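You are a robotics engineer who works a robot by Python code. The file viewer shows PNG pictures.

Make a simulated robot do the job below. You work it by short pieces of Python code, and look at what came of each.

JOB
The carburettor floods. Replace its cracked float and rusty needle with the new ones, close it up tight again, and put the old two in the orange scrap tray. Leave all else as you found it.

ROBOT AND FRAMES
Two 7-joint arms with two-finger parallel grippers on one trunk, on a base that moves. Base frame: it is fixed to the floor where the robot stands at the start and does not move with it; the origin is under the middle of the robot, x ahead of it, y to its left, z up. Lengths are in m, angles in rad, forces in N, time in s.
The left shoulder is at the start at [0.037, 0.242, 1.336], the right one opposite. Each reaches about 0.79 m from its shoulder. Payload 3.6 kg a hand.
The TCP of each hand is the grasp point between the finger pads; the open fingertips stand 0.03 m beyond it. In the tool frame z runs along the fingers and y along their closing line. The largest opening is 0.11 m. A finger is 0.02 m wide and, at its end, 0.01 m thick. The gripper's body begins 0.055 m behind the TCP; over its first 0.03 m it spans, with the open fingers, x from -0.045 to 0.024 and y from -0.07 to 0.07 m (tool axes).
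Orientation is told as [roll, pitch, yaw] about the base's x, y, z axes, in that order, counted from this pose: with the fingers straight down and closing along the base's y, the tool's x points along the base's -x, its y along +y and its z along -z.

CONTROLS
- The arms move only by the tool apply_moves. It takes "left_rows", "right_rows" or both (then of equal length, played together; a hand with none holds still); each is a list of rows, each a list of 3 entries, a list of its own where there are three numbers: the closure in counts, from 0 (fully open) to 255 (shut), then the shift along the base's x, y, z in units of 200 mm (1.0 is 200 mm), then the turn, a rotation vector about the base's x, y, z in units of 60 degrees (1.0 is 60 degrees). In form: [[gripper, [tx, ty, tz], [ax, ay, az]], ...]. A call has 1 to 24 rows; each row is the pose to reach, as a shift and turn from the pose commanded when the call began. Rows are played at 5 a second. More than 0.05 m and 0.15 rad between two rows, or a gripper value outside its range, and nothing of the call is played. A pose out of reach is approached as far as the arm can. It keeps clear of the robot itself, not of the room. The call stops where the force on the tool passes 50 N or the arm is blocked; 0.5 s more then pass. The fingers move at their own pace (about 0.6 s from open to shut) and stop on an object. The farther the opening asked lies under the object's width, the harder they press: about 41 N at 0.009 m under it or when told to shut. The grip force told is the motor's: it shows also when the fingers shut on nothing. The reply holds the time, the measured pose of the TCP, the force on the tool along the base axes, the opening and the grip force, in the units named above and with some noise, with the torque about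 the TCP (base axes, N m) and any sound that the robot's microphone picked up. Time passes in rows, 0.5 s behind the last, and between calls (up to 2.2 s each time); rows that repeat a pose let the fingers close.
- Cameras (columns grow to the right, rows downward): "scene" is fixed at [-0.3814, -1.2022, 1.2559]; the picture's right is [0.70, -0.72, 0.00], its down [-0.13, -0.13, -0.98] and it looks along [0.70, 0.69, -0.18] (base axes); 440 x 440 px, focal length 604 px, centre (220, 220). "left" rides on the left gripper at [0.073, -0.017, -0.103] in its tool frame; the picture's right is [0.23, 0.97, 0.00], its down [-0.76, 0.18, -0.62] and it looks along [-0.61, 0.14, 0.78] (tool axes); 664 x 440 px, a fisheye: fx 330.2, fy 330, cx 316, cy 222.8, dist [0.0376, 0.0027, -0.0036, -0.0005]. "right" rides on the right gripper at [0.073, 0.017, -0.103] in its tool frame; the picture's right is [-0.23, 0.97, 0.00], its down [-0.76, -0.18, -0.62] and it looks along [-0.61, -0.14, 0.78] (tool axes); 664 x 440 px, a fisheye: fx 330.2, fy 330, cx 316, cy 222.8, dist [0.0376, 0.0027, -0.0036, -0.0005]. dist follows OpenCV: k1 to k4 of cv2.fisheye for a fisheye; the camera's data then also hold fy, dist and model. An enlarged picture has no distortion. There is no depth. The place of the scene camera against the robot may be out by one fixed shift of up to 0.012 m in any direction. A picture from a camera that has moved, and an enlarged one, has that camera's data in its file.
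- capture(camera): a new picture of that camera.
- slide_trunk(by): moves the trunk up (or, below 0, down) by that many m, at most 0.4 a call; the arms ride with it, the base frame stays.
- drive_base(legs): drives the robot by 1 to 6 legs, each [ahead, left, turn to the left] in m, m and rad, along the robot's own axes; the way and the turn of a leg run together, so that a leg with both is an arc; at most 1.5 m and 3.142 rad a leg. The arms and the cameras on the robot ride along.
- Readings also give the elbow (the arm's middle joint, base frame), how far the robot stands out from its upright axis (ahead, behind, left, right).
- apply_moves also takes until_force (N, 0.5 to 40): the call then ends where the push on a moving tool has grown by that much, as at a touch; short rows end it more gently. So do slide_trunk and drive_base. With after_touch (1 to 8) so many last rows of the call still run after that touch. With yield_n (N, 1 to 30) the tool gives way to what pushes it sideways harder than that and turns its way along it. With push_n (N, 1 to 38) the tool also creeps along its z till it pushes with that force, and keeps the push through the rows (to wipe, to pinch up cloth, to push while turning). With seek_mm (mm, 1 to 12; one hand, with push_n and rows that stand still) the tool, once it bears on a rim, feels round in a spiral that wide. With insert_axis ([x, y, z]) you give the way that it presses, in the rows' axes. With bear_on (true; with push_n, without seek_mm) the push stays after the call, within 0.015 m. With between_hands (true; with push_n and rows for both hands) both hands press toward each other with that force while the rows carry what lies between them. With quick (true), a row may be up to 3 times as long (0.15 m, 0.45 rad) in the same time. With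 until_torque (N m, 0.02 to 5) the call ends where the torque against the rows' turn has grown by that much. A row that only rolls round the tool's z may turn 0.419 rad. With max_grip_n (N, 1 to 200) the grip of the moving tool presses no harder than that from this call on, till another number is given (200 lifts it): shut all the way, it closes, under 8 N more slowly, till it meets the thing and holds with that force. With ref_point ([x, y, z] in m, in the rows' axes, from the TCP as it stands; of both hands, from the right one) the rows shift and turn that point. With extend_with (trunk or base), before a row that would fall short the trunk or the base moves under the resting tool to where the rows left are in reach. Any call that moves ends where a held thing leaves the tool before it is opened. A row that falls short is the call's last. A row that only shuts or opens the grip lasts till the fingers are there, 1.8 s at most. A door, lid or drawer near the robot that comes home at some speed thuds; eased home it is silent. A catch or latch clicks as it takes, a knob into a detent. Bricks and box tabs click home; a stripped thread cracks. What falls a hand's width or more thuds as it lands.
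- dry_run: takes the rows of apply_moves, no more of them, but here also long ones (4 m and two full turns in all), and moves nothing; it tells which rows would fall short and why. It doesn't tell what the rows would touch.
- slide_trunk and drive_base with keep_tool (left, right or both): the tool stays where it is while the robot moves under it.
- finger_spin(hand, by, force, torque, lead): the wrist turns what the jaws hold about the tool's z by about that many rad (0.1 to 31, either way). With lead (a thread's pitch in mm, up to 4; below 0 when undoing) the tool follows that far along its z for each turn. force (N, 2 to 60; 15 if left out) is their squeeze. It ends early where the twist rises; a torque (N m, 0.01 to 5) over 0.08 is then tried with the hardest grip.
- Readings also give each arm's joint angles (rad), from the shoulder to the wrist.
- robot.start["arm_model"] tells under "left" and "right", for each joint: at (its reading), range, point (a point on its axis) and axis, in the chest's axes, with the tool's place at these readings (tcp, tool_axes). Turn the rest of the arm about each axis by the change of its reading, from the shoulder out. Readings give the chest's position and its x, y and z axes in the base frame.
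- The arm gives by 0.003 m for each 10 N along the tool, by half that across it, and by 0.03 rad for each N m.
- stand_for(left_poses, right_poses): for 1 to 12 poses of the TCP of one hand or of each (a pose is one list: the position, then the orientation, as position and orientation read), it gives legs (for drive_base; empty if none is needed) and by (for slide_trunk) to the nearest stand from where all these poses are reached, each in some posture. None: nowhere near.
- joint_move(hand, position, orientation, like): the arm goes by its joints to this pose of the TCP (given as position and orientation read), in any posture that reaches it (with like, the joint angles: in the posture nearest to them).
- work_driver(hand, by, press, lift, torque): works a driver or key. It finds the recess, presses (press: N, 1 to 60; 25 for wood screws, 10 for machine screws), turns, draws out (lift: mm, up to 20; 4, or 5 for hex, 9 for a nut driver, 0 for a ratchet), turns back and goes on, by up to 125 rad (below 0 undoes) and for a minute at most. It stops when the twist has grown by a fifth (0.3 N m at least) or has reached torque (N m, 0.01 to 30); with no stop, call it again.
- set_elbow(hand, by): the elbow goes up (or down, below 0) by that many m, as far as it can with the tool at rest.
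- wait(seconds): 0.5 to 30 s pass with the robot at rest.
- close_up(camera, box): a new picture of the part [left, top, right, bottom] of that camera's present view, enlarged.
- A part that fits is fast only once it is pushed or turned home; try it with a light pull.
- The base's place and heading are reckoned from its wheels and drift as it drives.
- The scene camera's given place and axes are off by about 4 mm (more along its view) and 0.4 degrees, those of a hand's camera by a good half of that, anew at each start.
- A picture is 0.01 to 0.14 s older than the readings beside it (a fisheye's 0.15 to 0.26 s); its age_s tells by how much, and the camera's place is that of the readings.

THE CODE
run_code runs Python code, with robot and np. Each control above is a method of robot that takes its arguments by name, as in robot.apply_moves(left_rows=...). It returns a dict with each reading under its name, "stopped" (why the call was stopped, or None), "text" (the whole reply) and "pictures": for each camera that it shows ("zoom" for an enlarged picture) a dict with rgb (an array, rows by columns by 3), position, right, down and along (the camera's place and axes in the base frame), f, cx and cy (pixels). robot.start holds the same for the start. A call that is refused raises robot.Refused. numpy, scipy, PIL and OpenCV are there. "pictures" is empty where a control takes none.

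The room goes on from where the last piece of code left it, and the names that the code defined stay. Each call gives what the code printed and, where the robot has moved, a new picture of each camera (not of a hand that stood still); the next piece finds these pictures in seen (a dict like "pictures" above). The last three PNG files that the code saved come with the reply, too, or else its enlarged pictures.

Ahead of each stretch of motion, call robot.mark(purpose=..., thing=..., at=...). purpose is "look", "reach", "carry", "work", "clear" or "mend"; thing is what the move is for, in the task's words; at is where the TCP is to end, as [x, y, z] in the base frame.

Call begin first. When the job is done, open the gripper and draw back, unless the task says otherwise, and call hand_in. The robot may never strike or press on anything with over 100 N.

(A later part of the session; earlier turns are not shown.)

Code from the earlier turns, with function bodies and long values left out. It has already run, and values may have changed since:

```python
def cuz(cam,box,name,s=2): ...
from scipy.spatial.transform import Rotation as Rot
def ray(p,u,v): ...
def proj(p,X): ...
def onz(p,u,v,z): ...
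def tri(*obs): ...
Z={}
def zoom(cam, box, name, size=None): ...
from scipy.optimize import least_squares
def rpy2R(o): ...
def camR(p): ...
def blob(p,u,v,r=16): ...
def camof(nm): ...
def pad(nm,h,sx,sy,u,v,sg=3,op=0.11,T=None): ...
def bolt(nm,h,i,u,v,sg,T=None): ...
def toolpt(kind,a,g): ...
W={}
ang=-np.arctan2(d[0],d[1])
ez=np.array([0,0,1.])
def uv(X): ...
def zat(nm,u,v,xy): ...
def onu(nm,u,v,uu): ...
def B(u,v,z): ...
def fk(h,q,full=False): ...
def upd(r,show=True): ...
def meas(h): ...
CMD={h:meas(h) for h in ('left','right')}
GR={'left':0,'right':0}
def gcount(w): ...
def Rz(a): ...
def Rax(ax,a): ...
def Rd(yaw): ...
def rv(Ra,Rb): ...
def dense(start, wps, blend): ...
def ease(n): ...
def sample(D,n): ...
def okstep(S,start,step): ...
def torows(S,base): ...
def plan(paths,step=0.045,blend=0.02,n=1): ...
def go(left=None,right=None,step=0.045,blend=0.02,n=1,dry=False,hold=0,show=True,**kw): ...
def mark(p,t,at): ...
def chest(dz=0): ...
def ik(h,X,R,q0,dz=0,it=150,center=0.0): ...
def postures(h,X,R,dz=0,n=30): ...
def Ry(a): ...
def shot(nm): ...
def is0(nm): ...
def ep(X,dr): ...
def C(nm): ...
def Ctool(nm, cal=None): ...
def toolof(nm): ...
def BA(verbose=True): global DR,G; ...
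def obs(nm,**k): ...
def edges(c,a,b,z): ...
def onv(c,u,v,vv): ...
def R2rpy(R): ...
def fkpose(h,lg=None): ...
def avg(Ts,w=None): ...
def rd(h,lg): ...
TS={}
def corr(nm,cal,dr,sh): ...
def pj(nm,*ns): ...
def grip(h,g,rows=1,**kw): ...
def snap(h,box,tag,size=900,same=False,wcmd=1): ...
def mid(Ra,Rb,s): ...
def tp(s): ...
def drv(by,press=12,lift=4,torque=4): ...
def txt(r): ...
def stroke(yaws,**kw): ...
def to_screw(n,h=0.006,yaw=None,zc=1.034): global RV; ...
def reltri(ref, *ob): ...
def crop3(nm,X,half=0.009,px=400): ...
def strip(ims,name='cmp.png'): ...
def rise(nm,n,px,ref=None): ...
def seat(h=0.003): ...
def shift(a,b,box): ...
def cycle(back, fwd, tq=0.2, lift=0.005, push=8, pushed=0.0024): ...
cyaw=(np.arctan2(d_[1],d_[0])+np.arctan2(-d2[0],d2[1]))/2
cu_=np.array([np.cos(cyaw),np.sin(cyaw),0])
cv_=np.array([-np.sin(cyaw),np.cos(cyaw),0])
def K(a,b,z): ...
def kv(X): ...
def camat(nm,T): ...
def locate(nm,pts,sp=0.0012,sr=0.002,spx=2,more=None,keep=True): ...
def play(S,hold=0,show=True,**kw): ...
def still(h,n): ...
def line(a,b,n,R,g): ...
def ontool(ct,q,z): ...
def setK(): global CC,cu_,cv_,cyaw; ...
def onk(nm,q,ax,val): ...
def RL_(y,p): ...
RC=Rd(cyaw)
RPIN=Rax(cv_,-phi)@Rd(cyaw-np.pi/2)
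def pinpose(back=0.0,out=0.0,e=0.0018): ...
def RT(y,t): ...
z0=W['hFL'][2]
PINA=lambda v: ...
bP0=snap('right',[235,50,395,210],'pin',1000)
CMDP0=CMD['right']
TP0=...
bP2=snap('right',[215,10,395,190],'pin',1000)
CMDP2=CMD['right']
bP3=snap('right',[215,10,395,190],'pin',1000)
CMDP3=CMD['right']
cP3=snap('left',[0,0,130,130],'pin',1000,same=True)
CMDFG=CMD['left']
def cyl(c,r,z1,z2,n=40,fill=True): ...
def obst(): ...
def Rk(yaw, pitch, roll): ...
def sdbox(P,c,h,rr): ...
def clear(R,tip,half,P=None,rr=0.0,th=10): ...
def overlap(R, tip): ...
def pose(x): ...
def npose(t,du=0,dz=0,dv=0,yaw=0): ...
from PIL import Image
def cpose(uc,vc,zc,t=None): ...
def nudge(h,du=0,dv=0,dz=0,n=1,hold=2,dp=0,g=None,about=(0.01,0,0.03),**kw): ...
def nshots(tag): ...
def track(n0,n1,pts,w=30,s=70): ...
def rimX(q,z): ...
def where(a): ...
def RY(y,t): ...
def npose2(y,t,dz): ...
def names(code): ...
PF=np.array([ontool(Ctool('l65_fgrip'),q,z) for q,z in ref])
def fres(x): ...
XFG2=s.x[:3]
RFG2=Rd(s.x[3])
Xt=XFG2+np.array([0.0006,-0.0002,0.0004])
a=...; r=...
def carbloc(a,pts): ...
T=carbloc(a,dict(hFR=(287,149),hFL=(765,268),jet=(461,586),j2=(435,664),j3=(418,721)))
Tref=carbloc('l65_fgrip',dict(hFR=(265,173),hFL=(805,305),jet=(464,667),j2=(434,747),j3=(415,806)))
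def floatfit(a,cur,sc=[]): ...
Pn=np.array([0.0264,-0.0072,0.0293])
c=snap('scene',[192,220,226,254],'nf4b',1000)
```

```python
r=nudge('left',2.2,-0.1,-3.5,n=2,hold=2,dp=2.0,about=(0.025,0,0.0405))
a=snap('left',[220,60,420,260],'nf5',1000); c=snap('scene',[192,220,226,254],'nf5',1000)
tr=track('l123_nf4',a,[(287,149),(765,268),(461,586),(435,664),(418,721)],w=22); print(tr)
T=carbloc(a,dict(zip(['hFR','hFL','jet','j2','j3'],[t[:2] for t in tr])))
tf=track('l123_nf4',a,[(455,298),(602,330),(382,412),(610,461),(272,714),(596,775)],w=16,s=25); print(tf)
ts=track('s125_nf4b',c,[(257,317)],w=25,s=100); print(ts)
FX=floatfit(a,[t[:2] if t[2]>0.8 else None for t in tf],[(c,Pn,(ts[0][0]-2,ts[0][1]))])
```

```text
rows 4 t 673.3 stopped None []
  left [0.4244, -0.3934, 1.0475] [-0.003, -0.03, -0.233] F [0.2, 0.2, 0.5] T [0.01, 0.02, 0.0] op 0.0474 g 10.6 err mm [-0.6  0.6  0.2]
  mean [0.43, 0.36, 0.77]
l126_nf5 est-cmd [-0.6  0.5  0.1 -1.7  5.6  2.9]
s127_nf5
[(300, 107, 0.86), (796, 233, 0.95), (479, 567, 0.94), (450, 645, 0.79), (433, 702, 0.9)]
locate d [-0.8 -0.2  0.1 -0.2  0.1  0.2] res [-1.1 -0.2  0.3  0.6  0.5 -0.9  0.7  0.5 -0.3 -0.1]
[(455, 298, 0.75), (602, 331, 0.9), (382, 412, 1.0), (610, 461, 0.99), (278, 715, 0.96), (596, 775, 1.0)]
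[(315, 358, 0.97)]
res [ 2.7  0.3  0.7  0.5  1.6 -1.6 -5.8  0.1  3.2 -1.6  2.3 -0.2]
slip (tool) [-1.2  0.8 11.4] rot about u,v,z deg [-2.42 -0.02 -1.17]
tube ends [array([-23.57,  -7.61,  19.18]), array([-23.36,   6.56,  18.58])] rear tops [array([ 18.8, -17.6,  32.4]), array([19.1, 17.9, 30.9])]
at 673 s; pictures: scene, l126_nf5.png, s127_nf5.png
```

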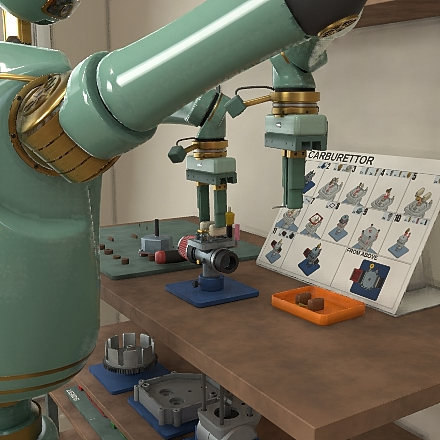

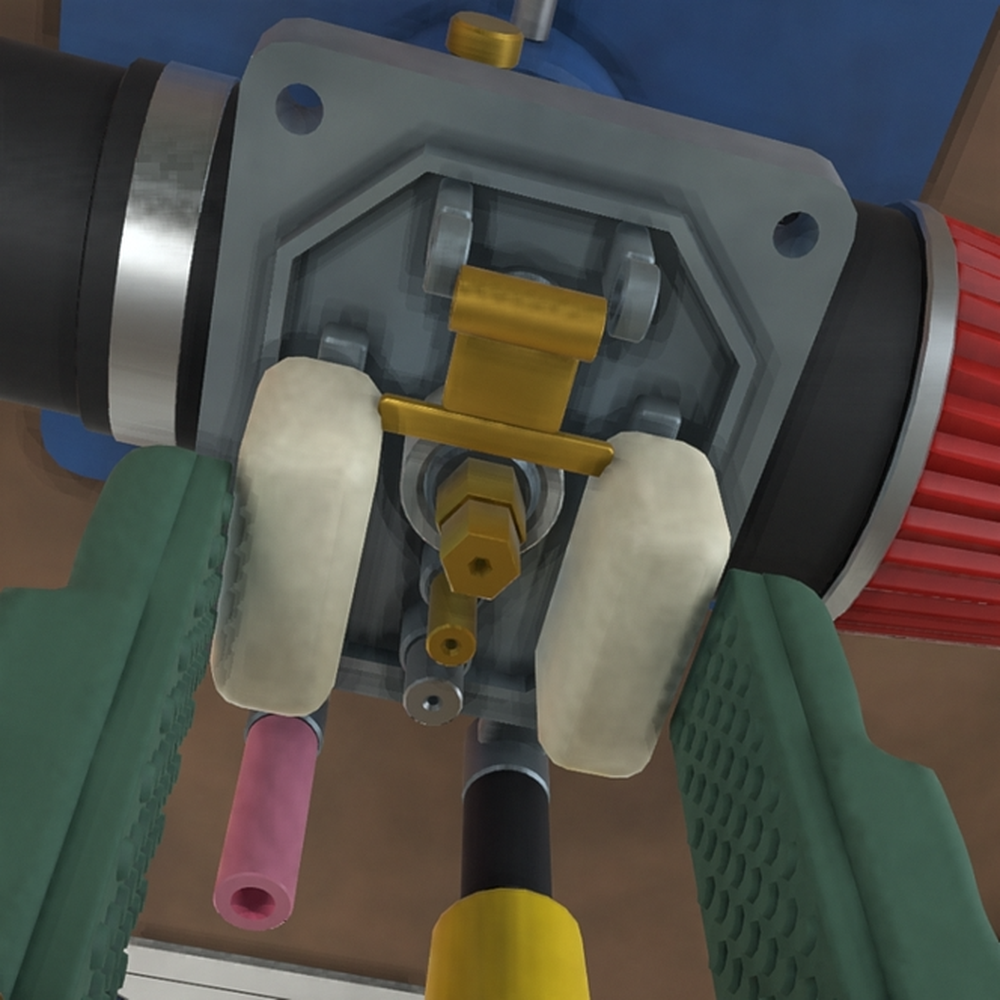

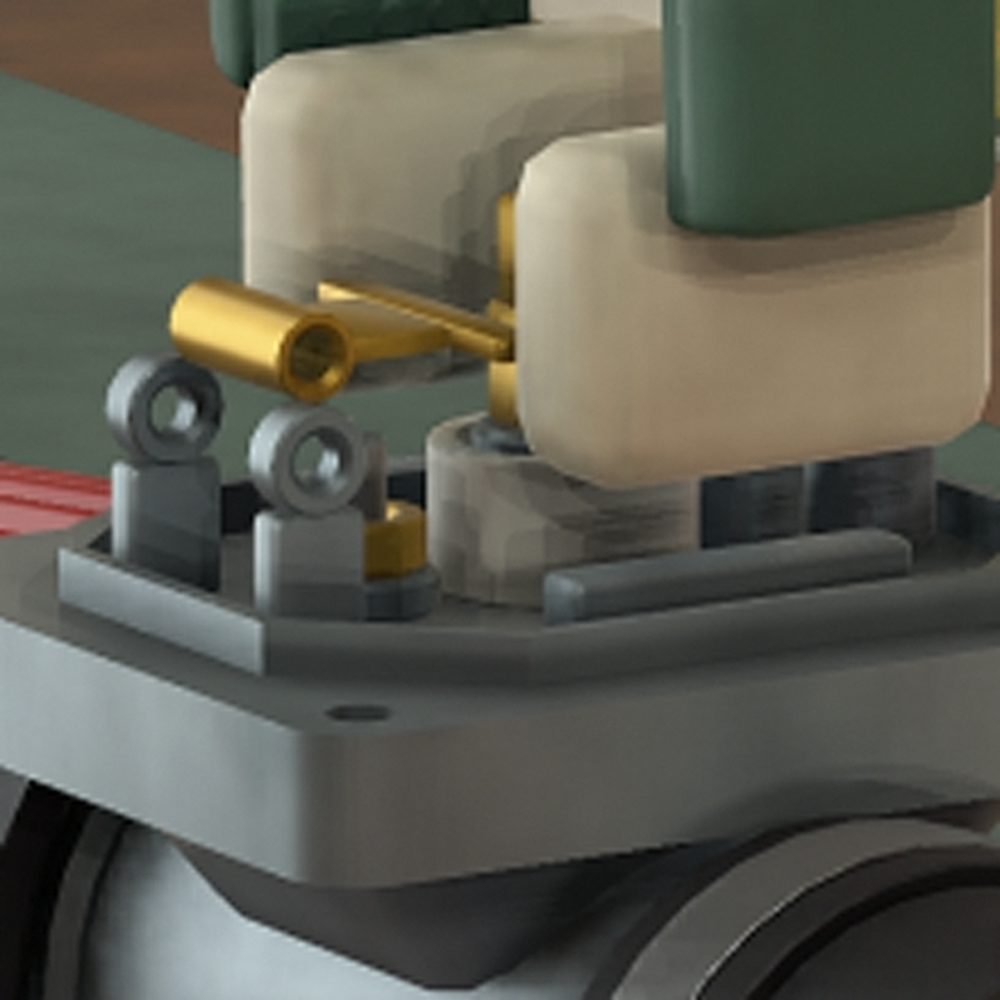

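```python
TUBE=np.array([0.0250,0.0001,0.0405])
Tp=tp(shot('l123_nf4')); TUBE=Tp[1].T@(K(-0.02778,0.00008,z0+0.02222)-Tp[0]); print(np.round(TUBE*1000,2))
def tubeat(a,prev):
    qs=[proj(C(prev),W[k]) for k in ['hFR','hFL','jet','j2','j3']]
    tr=track(prev,a,qs,w=22)
    T=locate(a,[(W[k],np.array(t[:2])+q-np.round(q)) for k,t,q in zip(['hFR','hFL','jet','j2','j3'],tr,qs) if t[2]>0.75])
    tb=(kv(T[0]+T[1]@TUBE)-[0,0,z0])*1000
    print('tube',np.round(tb,2),'yaw %.2f'%np.degrees(rv(RC,T[1])[2])); return tb
tb=(kv(T[0]+T[1]@TUBE)-[0,0,z0])*1000; print(tb)
Xa,Ra=CMD['left']; dl=((-25.1-tb[0])*cu_-tb[1]*cv_)/1000
dz_=tb[2]-14.5
S=[(Xa+dl+[0,0,-dz_*f1/1000],Ra,GR['left']) for f1 in (0.15,0.3,0.55,0.8,1,1)]
r=play({'left':S},until_force=4)
a=snap('left',[220,60,420,260],'nf6',1000); c=snap('scene',[192,220,226,254],'nf6',1000)
tb=tubeat(a,'l126_nf5')
```

```text
[25.85  0.25 40.45]
[-23.1474  -0.8084  18.349 ]
rows 6 t 674.7 stopped None []
  left [0.4229, -0.3946, 1.0431] [-0.003, -0.03, -0.235] F [0.7, 0.5, 0.0] T [0.04, -0.03, -0.03] op 0.0474 g 10.7 err mm [-0.4 -1.9 -0.4]
l128_nf6 est-cmd [-0.3 -0.7 -0.2 -1.3  6.   1.5]
s129_nf6
locate d [-0.2  0.1  0.2 -0.2  0.1  0.5] res [-0.8  0.2  0.1 -0.3 -0.   0.2  0.3  0.1  0.5 -0.3]
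tube [-24.16  -0.26  14.37] yaw 0.12
at 675 s; pictures: scene, left, l128_nf6.png, s129_nf6.png
```

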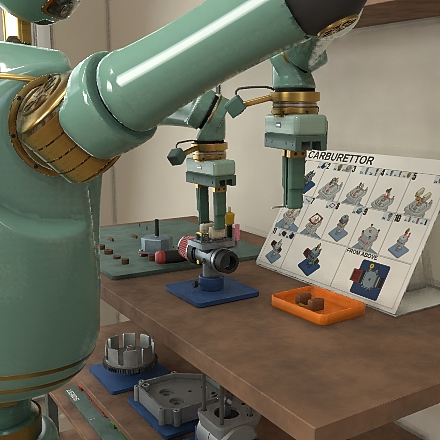

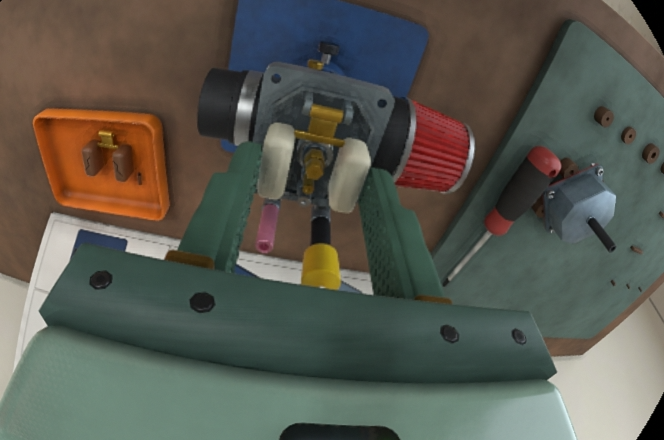

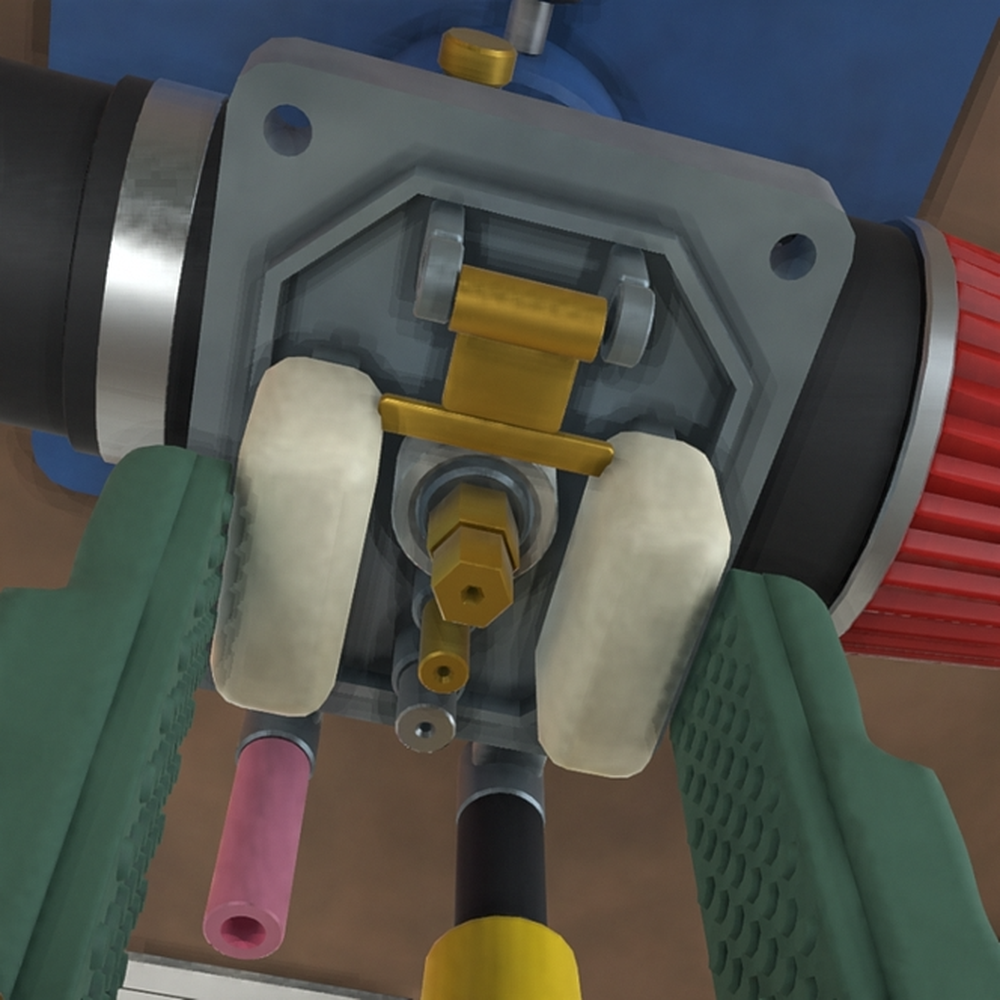

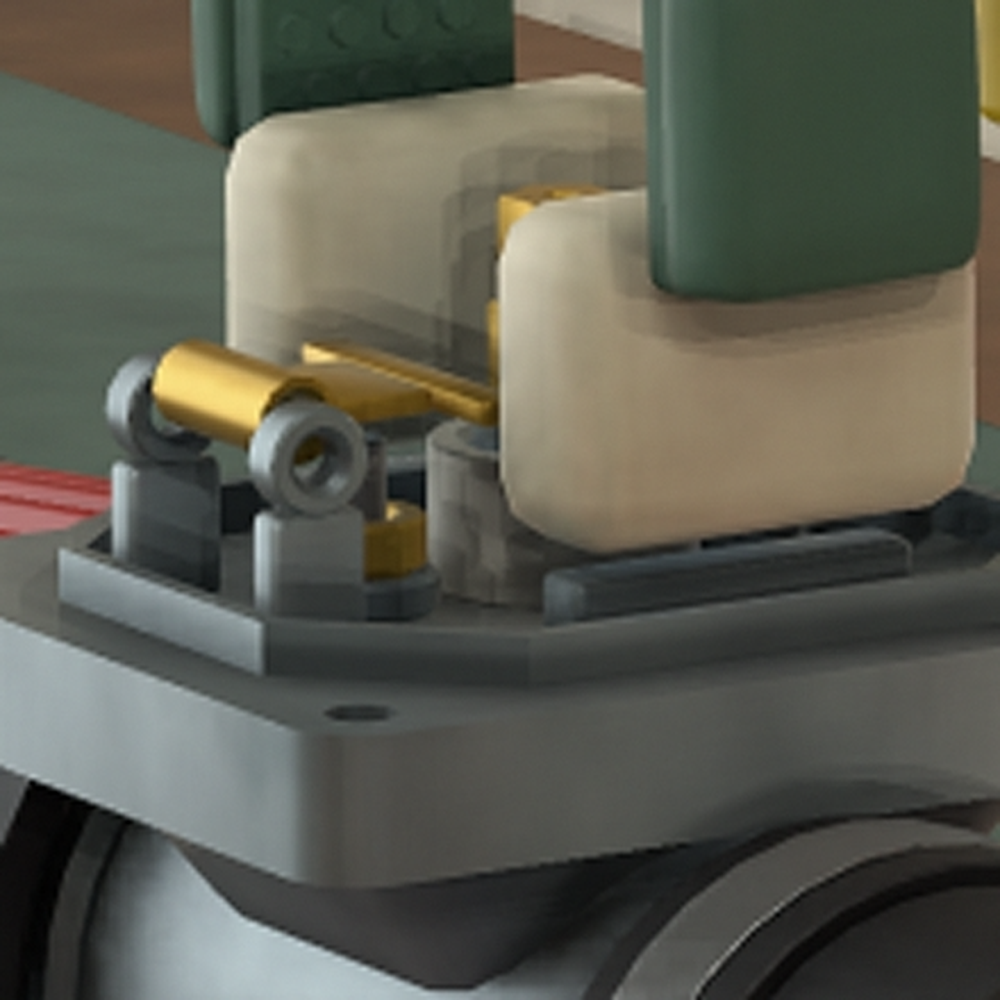

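```python
Xa,Ra=CMD['left']; dl=(-0.8*cu_+0.2*cv_)/1000
S=[(Xa+dl+[0,0,-z/1000],Ra,GR['left']) for z in (0.2,0.5,1.0,1.5,1.9,1.9,1.9)]
r=play({'left':S},until_force=4); print(r.get('left_mean force'))
a=snap('left',[220,60,420,260],'nf7',1000); c=snap('scene',[192,220,226,254],'nf7',1000)
tb=tubeat(a,'l128_nf6')
print(track('s129_nf6',c,[(180,375),(520,230),(700,280)],w=22,s=60))
```

```text
rows 7 t 676.3 stopped None []
  left [0.4212, -0.3938, 1.0425] [-0.003, -0.03, -0.233] F [-0.1, -0.4, 0.2] T [0.0, 0.01, -0.04] op 0.0474 g 11.2 err mm [-1.4 -1.4  0.9]
[0.33, 0.63, -0.18]
l130_nf7 est-cmd [-0.9 -0.5  0.4 -1.8  5.2  1.6]
s131_nf7
locate d [ 0.  -0.2 -0.1 -0.  -0.  -0. ] res [-0.1  0.2  0.1  0.   0.2 -0.4  0.3  0.4 -0.6 -0.2]
tube [-25.09  -0.18  12.5 ] yaw 0.09
[(168, 401, 0.97), (507, 254, 0.91), (695, 306, 0.98)]
at 676 s; pictures: scene, l130_nf7.png, s131_nf7.png
```

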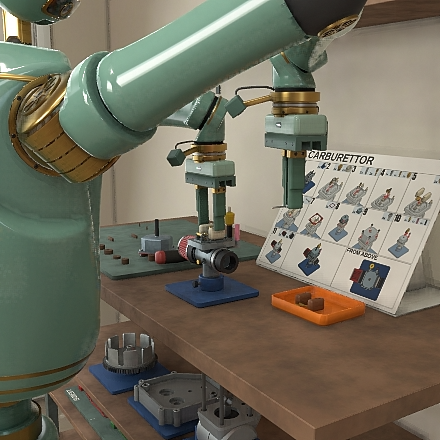

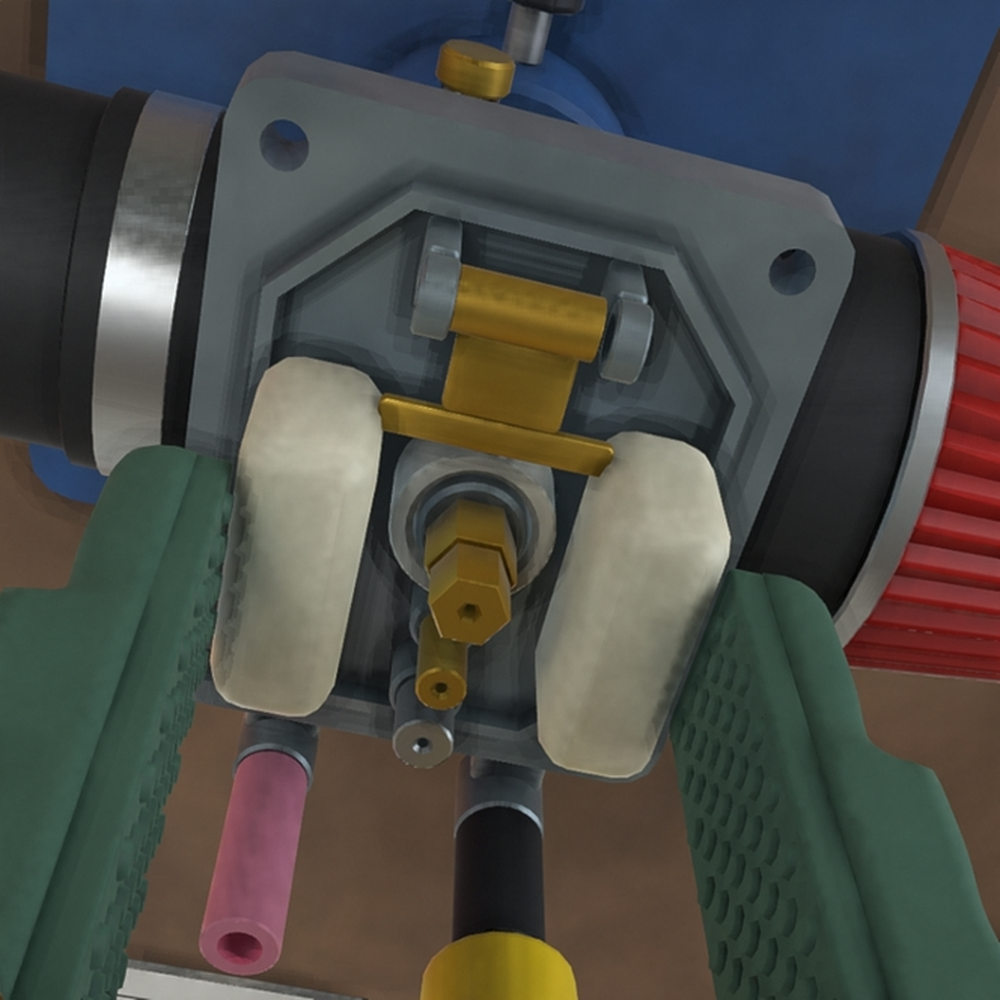

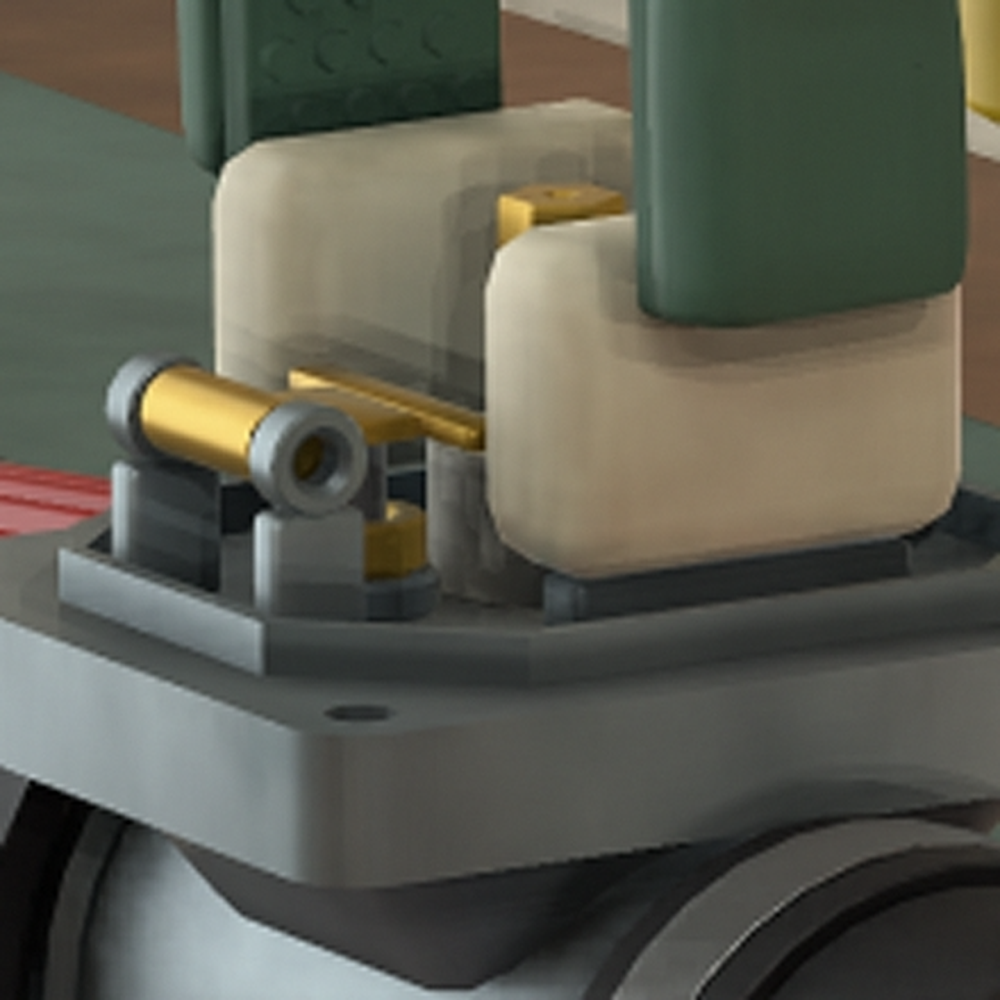

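```python
mark('clear','new float',B(0.565,-0.09,1.07))
r=grip('left',gcount(0.058),rows=2)
a=snap('left',[220,60,420,260],'nf8',1000); c=snap('scene',[192,220,226,254],'nf8',1000)
print(track('s131_nf7',c,[(168,401),(507,254),(230,180)],w=22,s=40))
print(bP0,bP2,bP3,cP3)
for nm,Tq in [('P0',CMDP0),('P2',CMDP2),('P3',CMDP3),('TP0',TP0)]:
    print(nm,np.round((kv(Tq[0])-[0,0,z0])*1000,2),np.round(rv(RPIN,Tq[1]),4))
```

```text
t 677.1 stopped None
  left [0.4216, -0.3941, 1.0421] [-0.003, -0.03, -0.233] F [-0.1, 0.4, 0.1] T [-0.04, -0.03, -0.02] op 0.0572 g 0.0
l132_nf8 est-cmd [-0.4 -0.6 -0.1 -1.6  6.   2.6]
s133_nf8
[(172, 409, 0.98), (512, 264, 0.99), (235, 189, 0.99)]
r57_pin r59_pin r60_pin l60_pin
P0 [-43.97 -21.53  32.68] [0. 0. 0.]
P2 [-43.97 -41.03  32.68] [0. 0. 0.]
P3 [-43.97 -48.03  32.68] [0. 0. 0.]
TP0 [-43.93 -21.85  32.07] [-0.0057  0.0018 -0.0002]
at 677 s; pictures: scene, left, l132_nf8.png, s133_nf8.png
```

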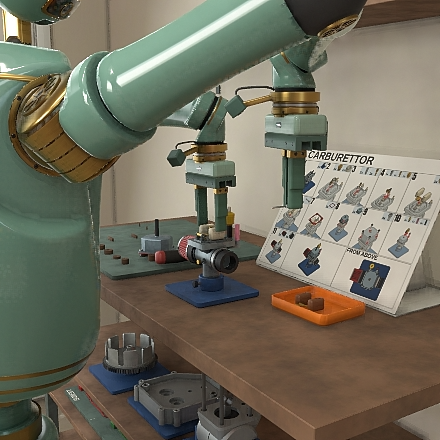

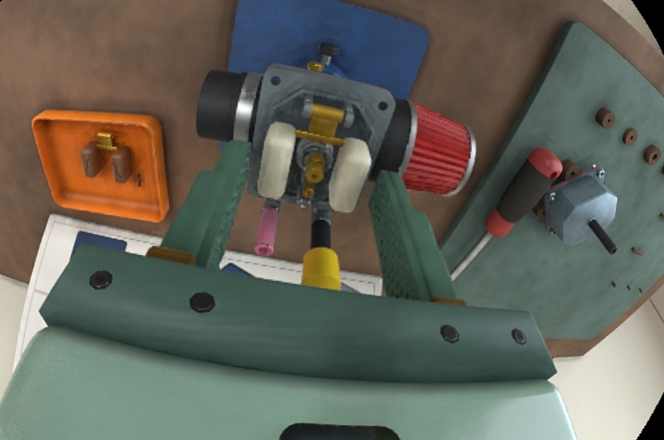

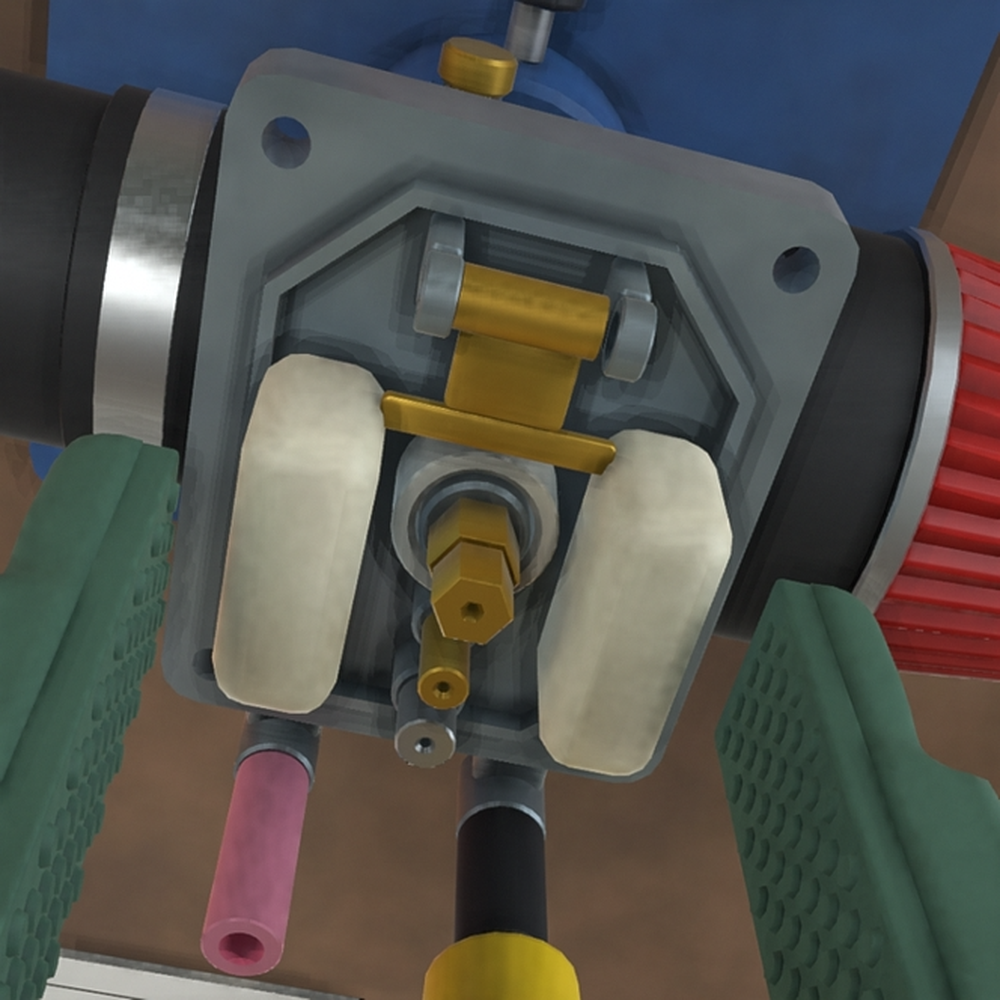

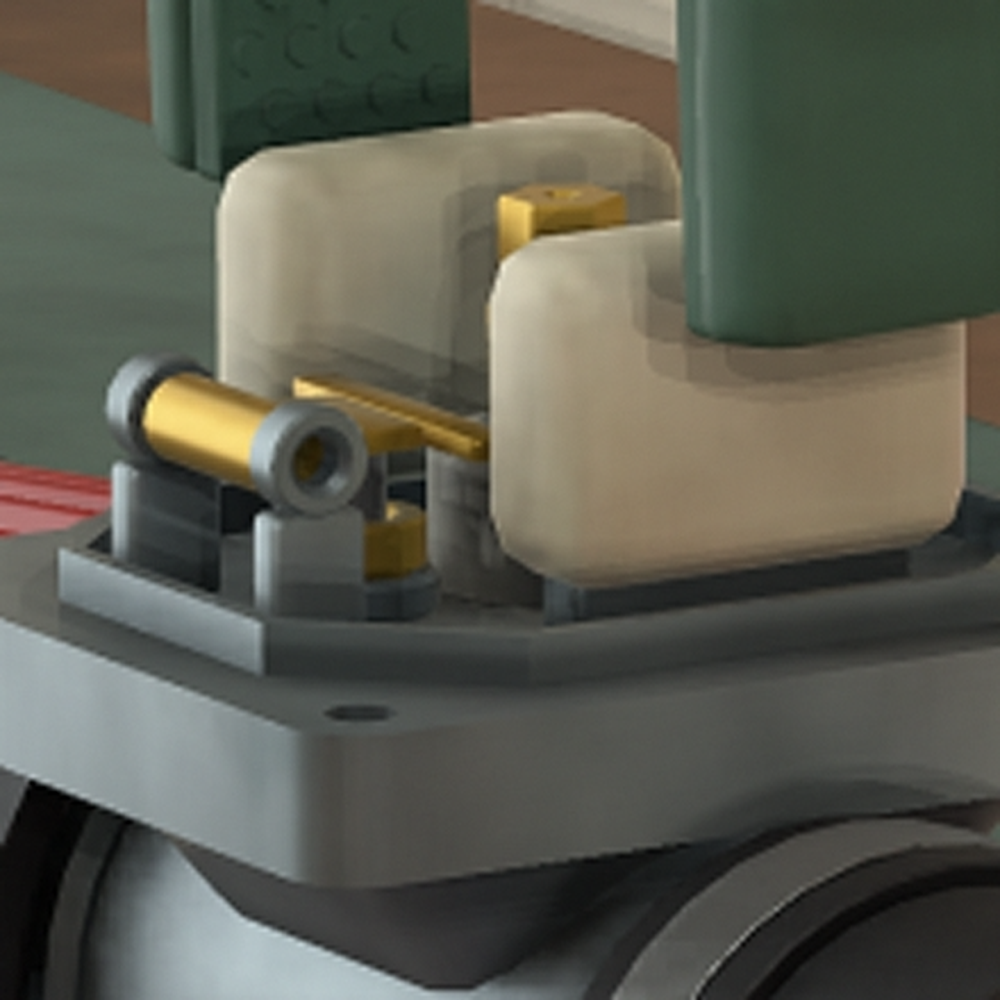

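```python
print([k for k in Z if k[1:3] in ('55','56','57','58','59','60','61')])
for i,k in enumerate([bP0,bP2,bP3]): Image.fromarray(Z[k]['rgb']).save('ref%d.png'%i)
```

```text
['r55_pin', 's55_pin', 'l55_pin', 'r56_pin', 's56_pin', 'l56_pin', 'r57_pin', 's57_pin', 'l57_pin', 'r58_pin', 'r59_pin', 'r60_pin', 'l60_pin', 's60_pin', 'l61_float', 's61_float']
at 677 s; pictures: ref0.png, ref1.png, ref2.png
```

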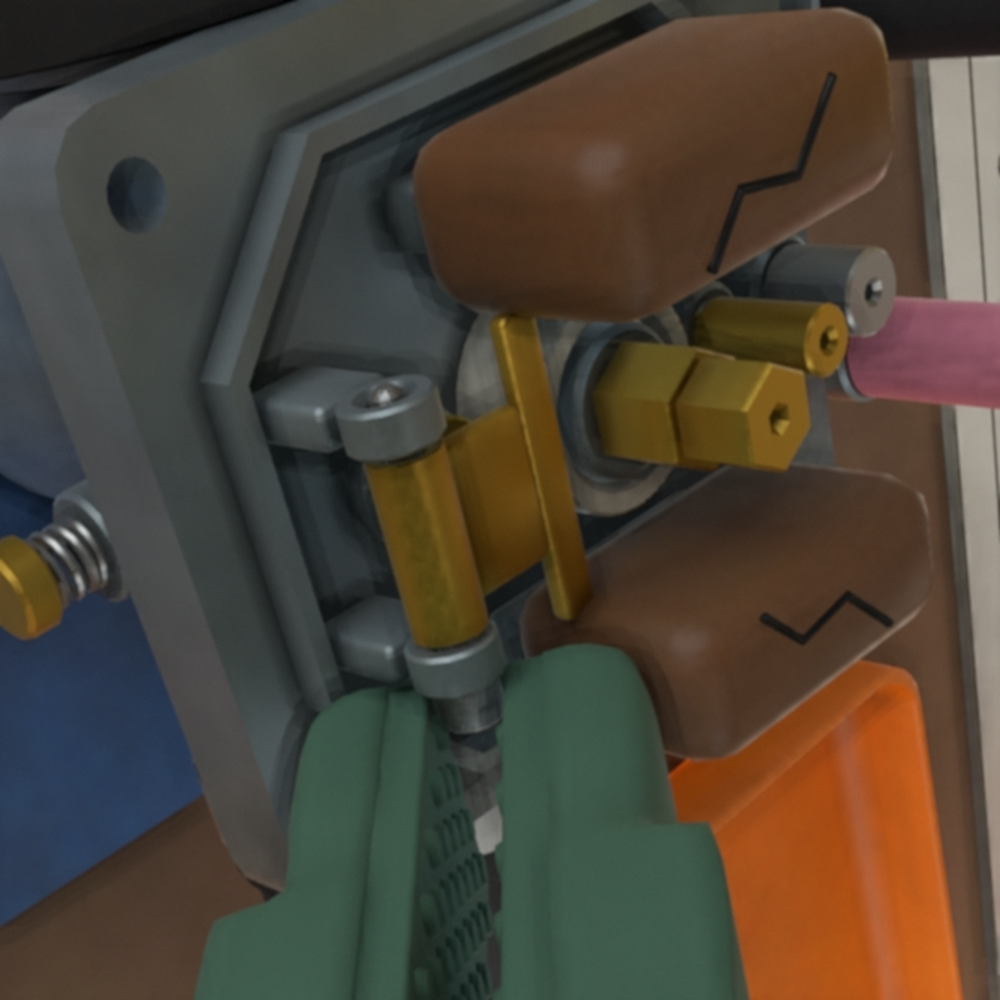

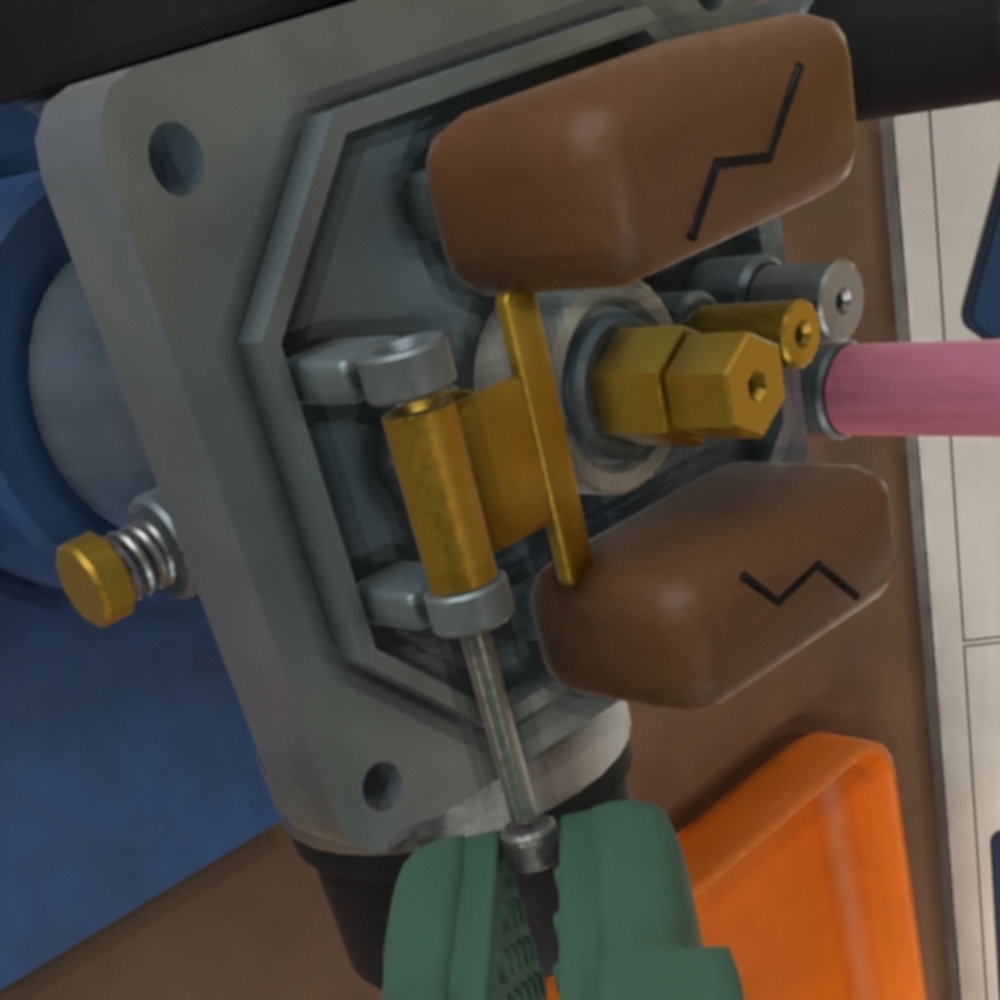

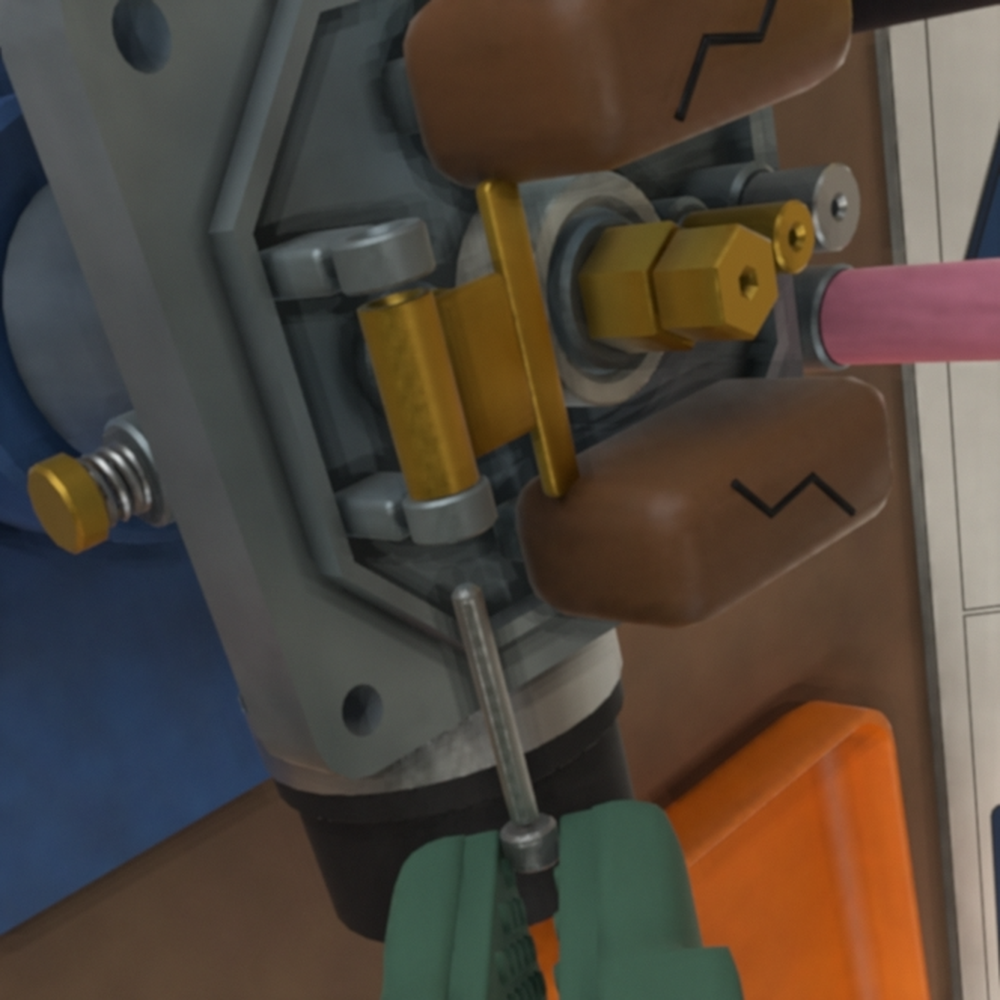

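```python
Xa,Ra=CMD['left']; XLV=B(0.565,-0.09,1.07)
Lp=plan({'left':[(Xa+[0,0,0.045],Ra),(B(0.53,-0.20,1.10),Rd(ang)),(XLV,Rd(ang))]},step=0.035,blend=0.015)['left']
Xp=CMDP3[0]-0.001*cv_
Rp=plan({'right':[(B(0.49,-0.36,1.16),RT(-55,8)),(Xp+[0,0,0.045]-0.012*cv_,RT(-86,34)),(Xp+[0,0,0.012]-0.004*cv_,RPIN),(Xp,RPIN)]},step=0.04,blend=0.012)['right']
Rp=still('right',3)+Rp; print(len(Lp),len(Rp))
N_=len(Rp); Lq=Lp+[Lp[-1]]*(N_-len(Lp))
idx=sorted(set(np.linspace(0,N_-1,min(N_,24)).round().astype(int)))
r=robot.dry_run(left_rows=torows([Lq[i] for i in idx],CMD['left']),right_rows=torows([Rp[i] for i in idx],CMD['right'])); print(r['text'])
if 'every row is in reach' in r['text']:
    mark('carry','hinge pin',CMDP0[0])
    r=play({'left':Lq,'right':Rp},hold=2)
    b=snap('right',[215,10,395,190],'pin',1000)
    c=snap('scene',[192,220,226,254],'pin',1000)
    l=snap('left',[0,0,130,130],'pin',900)
```

```text
10 19
every row is in reach
rows 21 t 681.4 stopped None []
  left [0.5201, -0.2389, 1.0704] [-0.002, 0.001, -0.266] F [-1.0, 0.2, -0.2] T [0.0, 0.01, -0.03] op 0.0572 g 0.1 err mm [-0.7 -2.1  0.4]
  right [0.3682, -0.4294, 1.0205] [0.783, -0.004, -1.802] F [0.5, -0.2, 0.3] T [0.0, -0.01, -0.02] op 0.0046 g 17.7 err mm [ 0.   0.7 -0.1]
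r134_pin est-cmd [ 0.2  0.4  0.2 -3.7  2.9  5.9]
s135_pin
l136_pin est-cmd [-0.5 -1.7  0.5 -1.5  2.4  2.9]
at 681 s; pictures: scene, right, left, r134_pin.png, s135_pin.png, l136_pin.png
```

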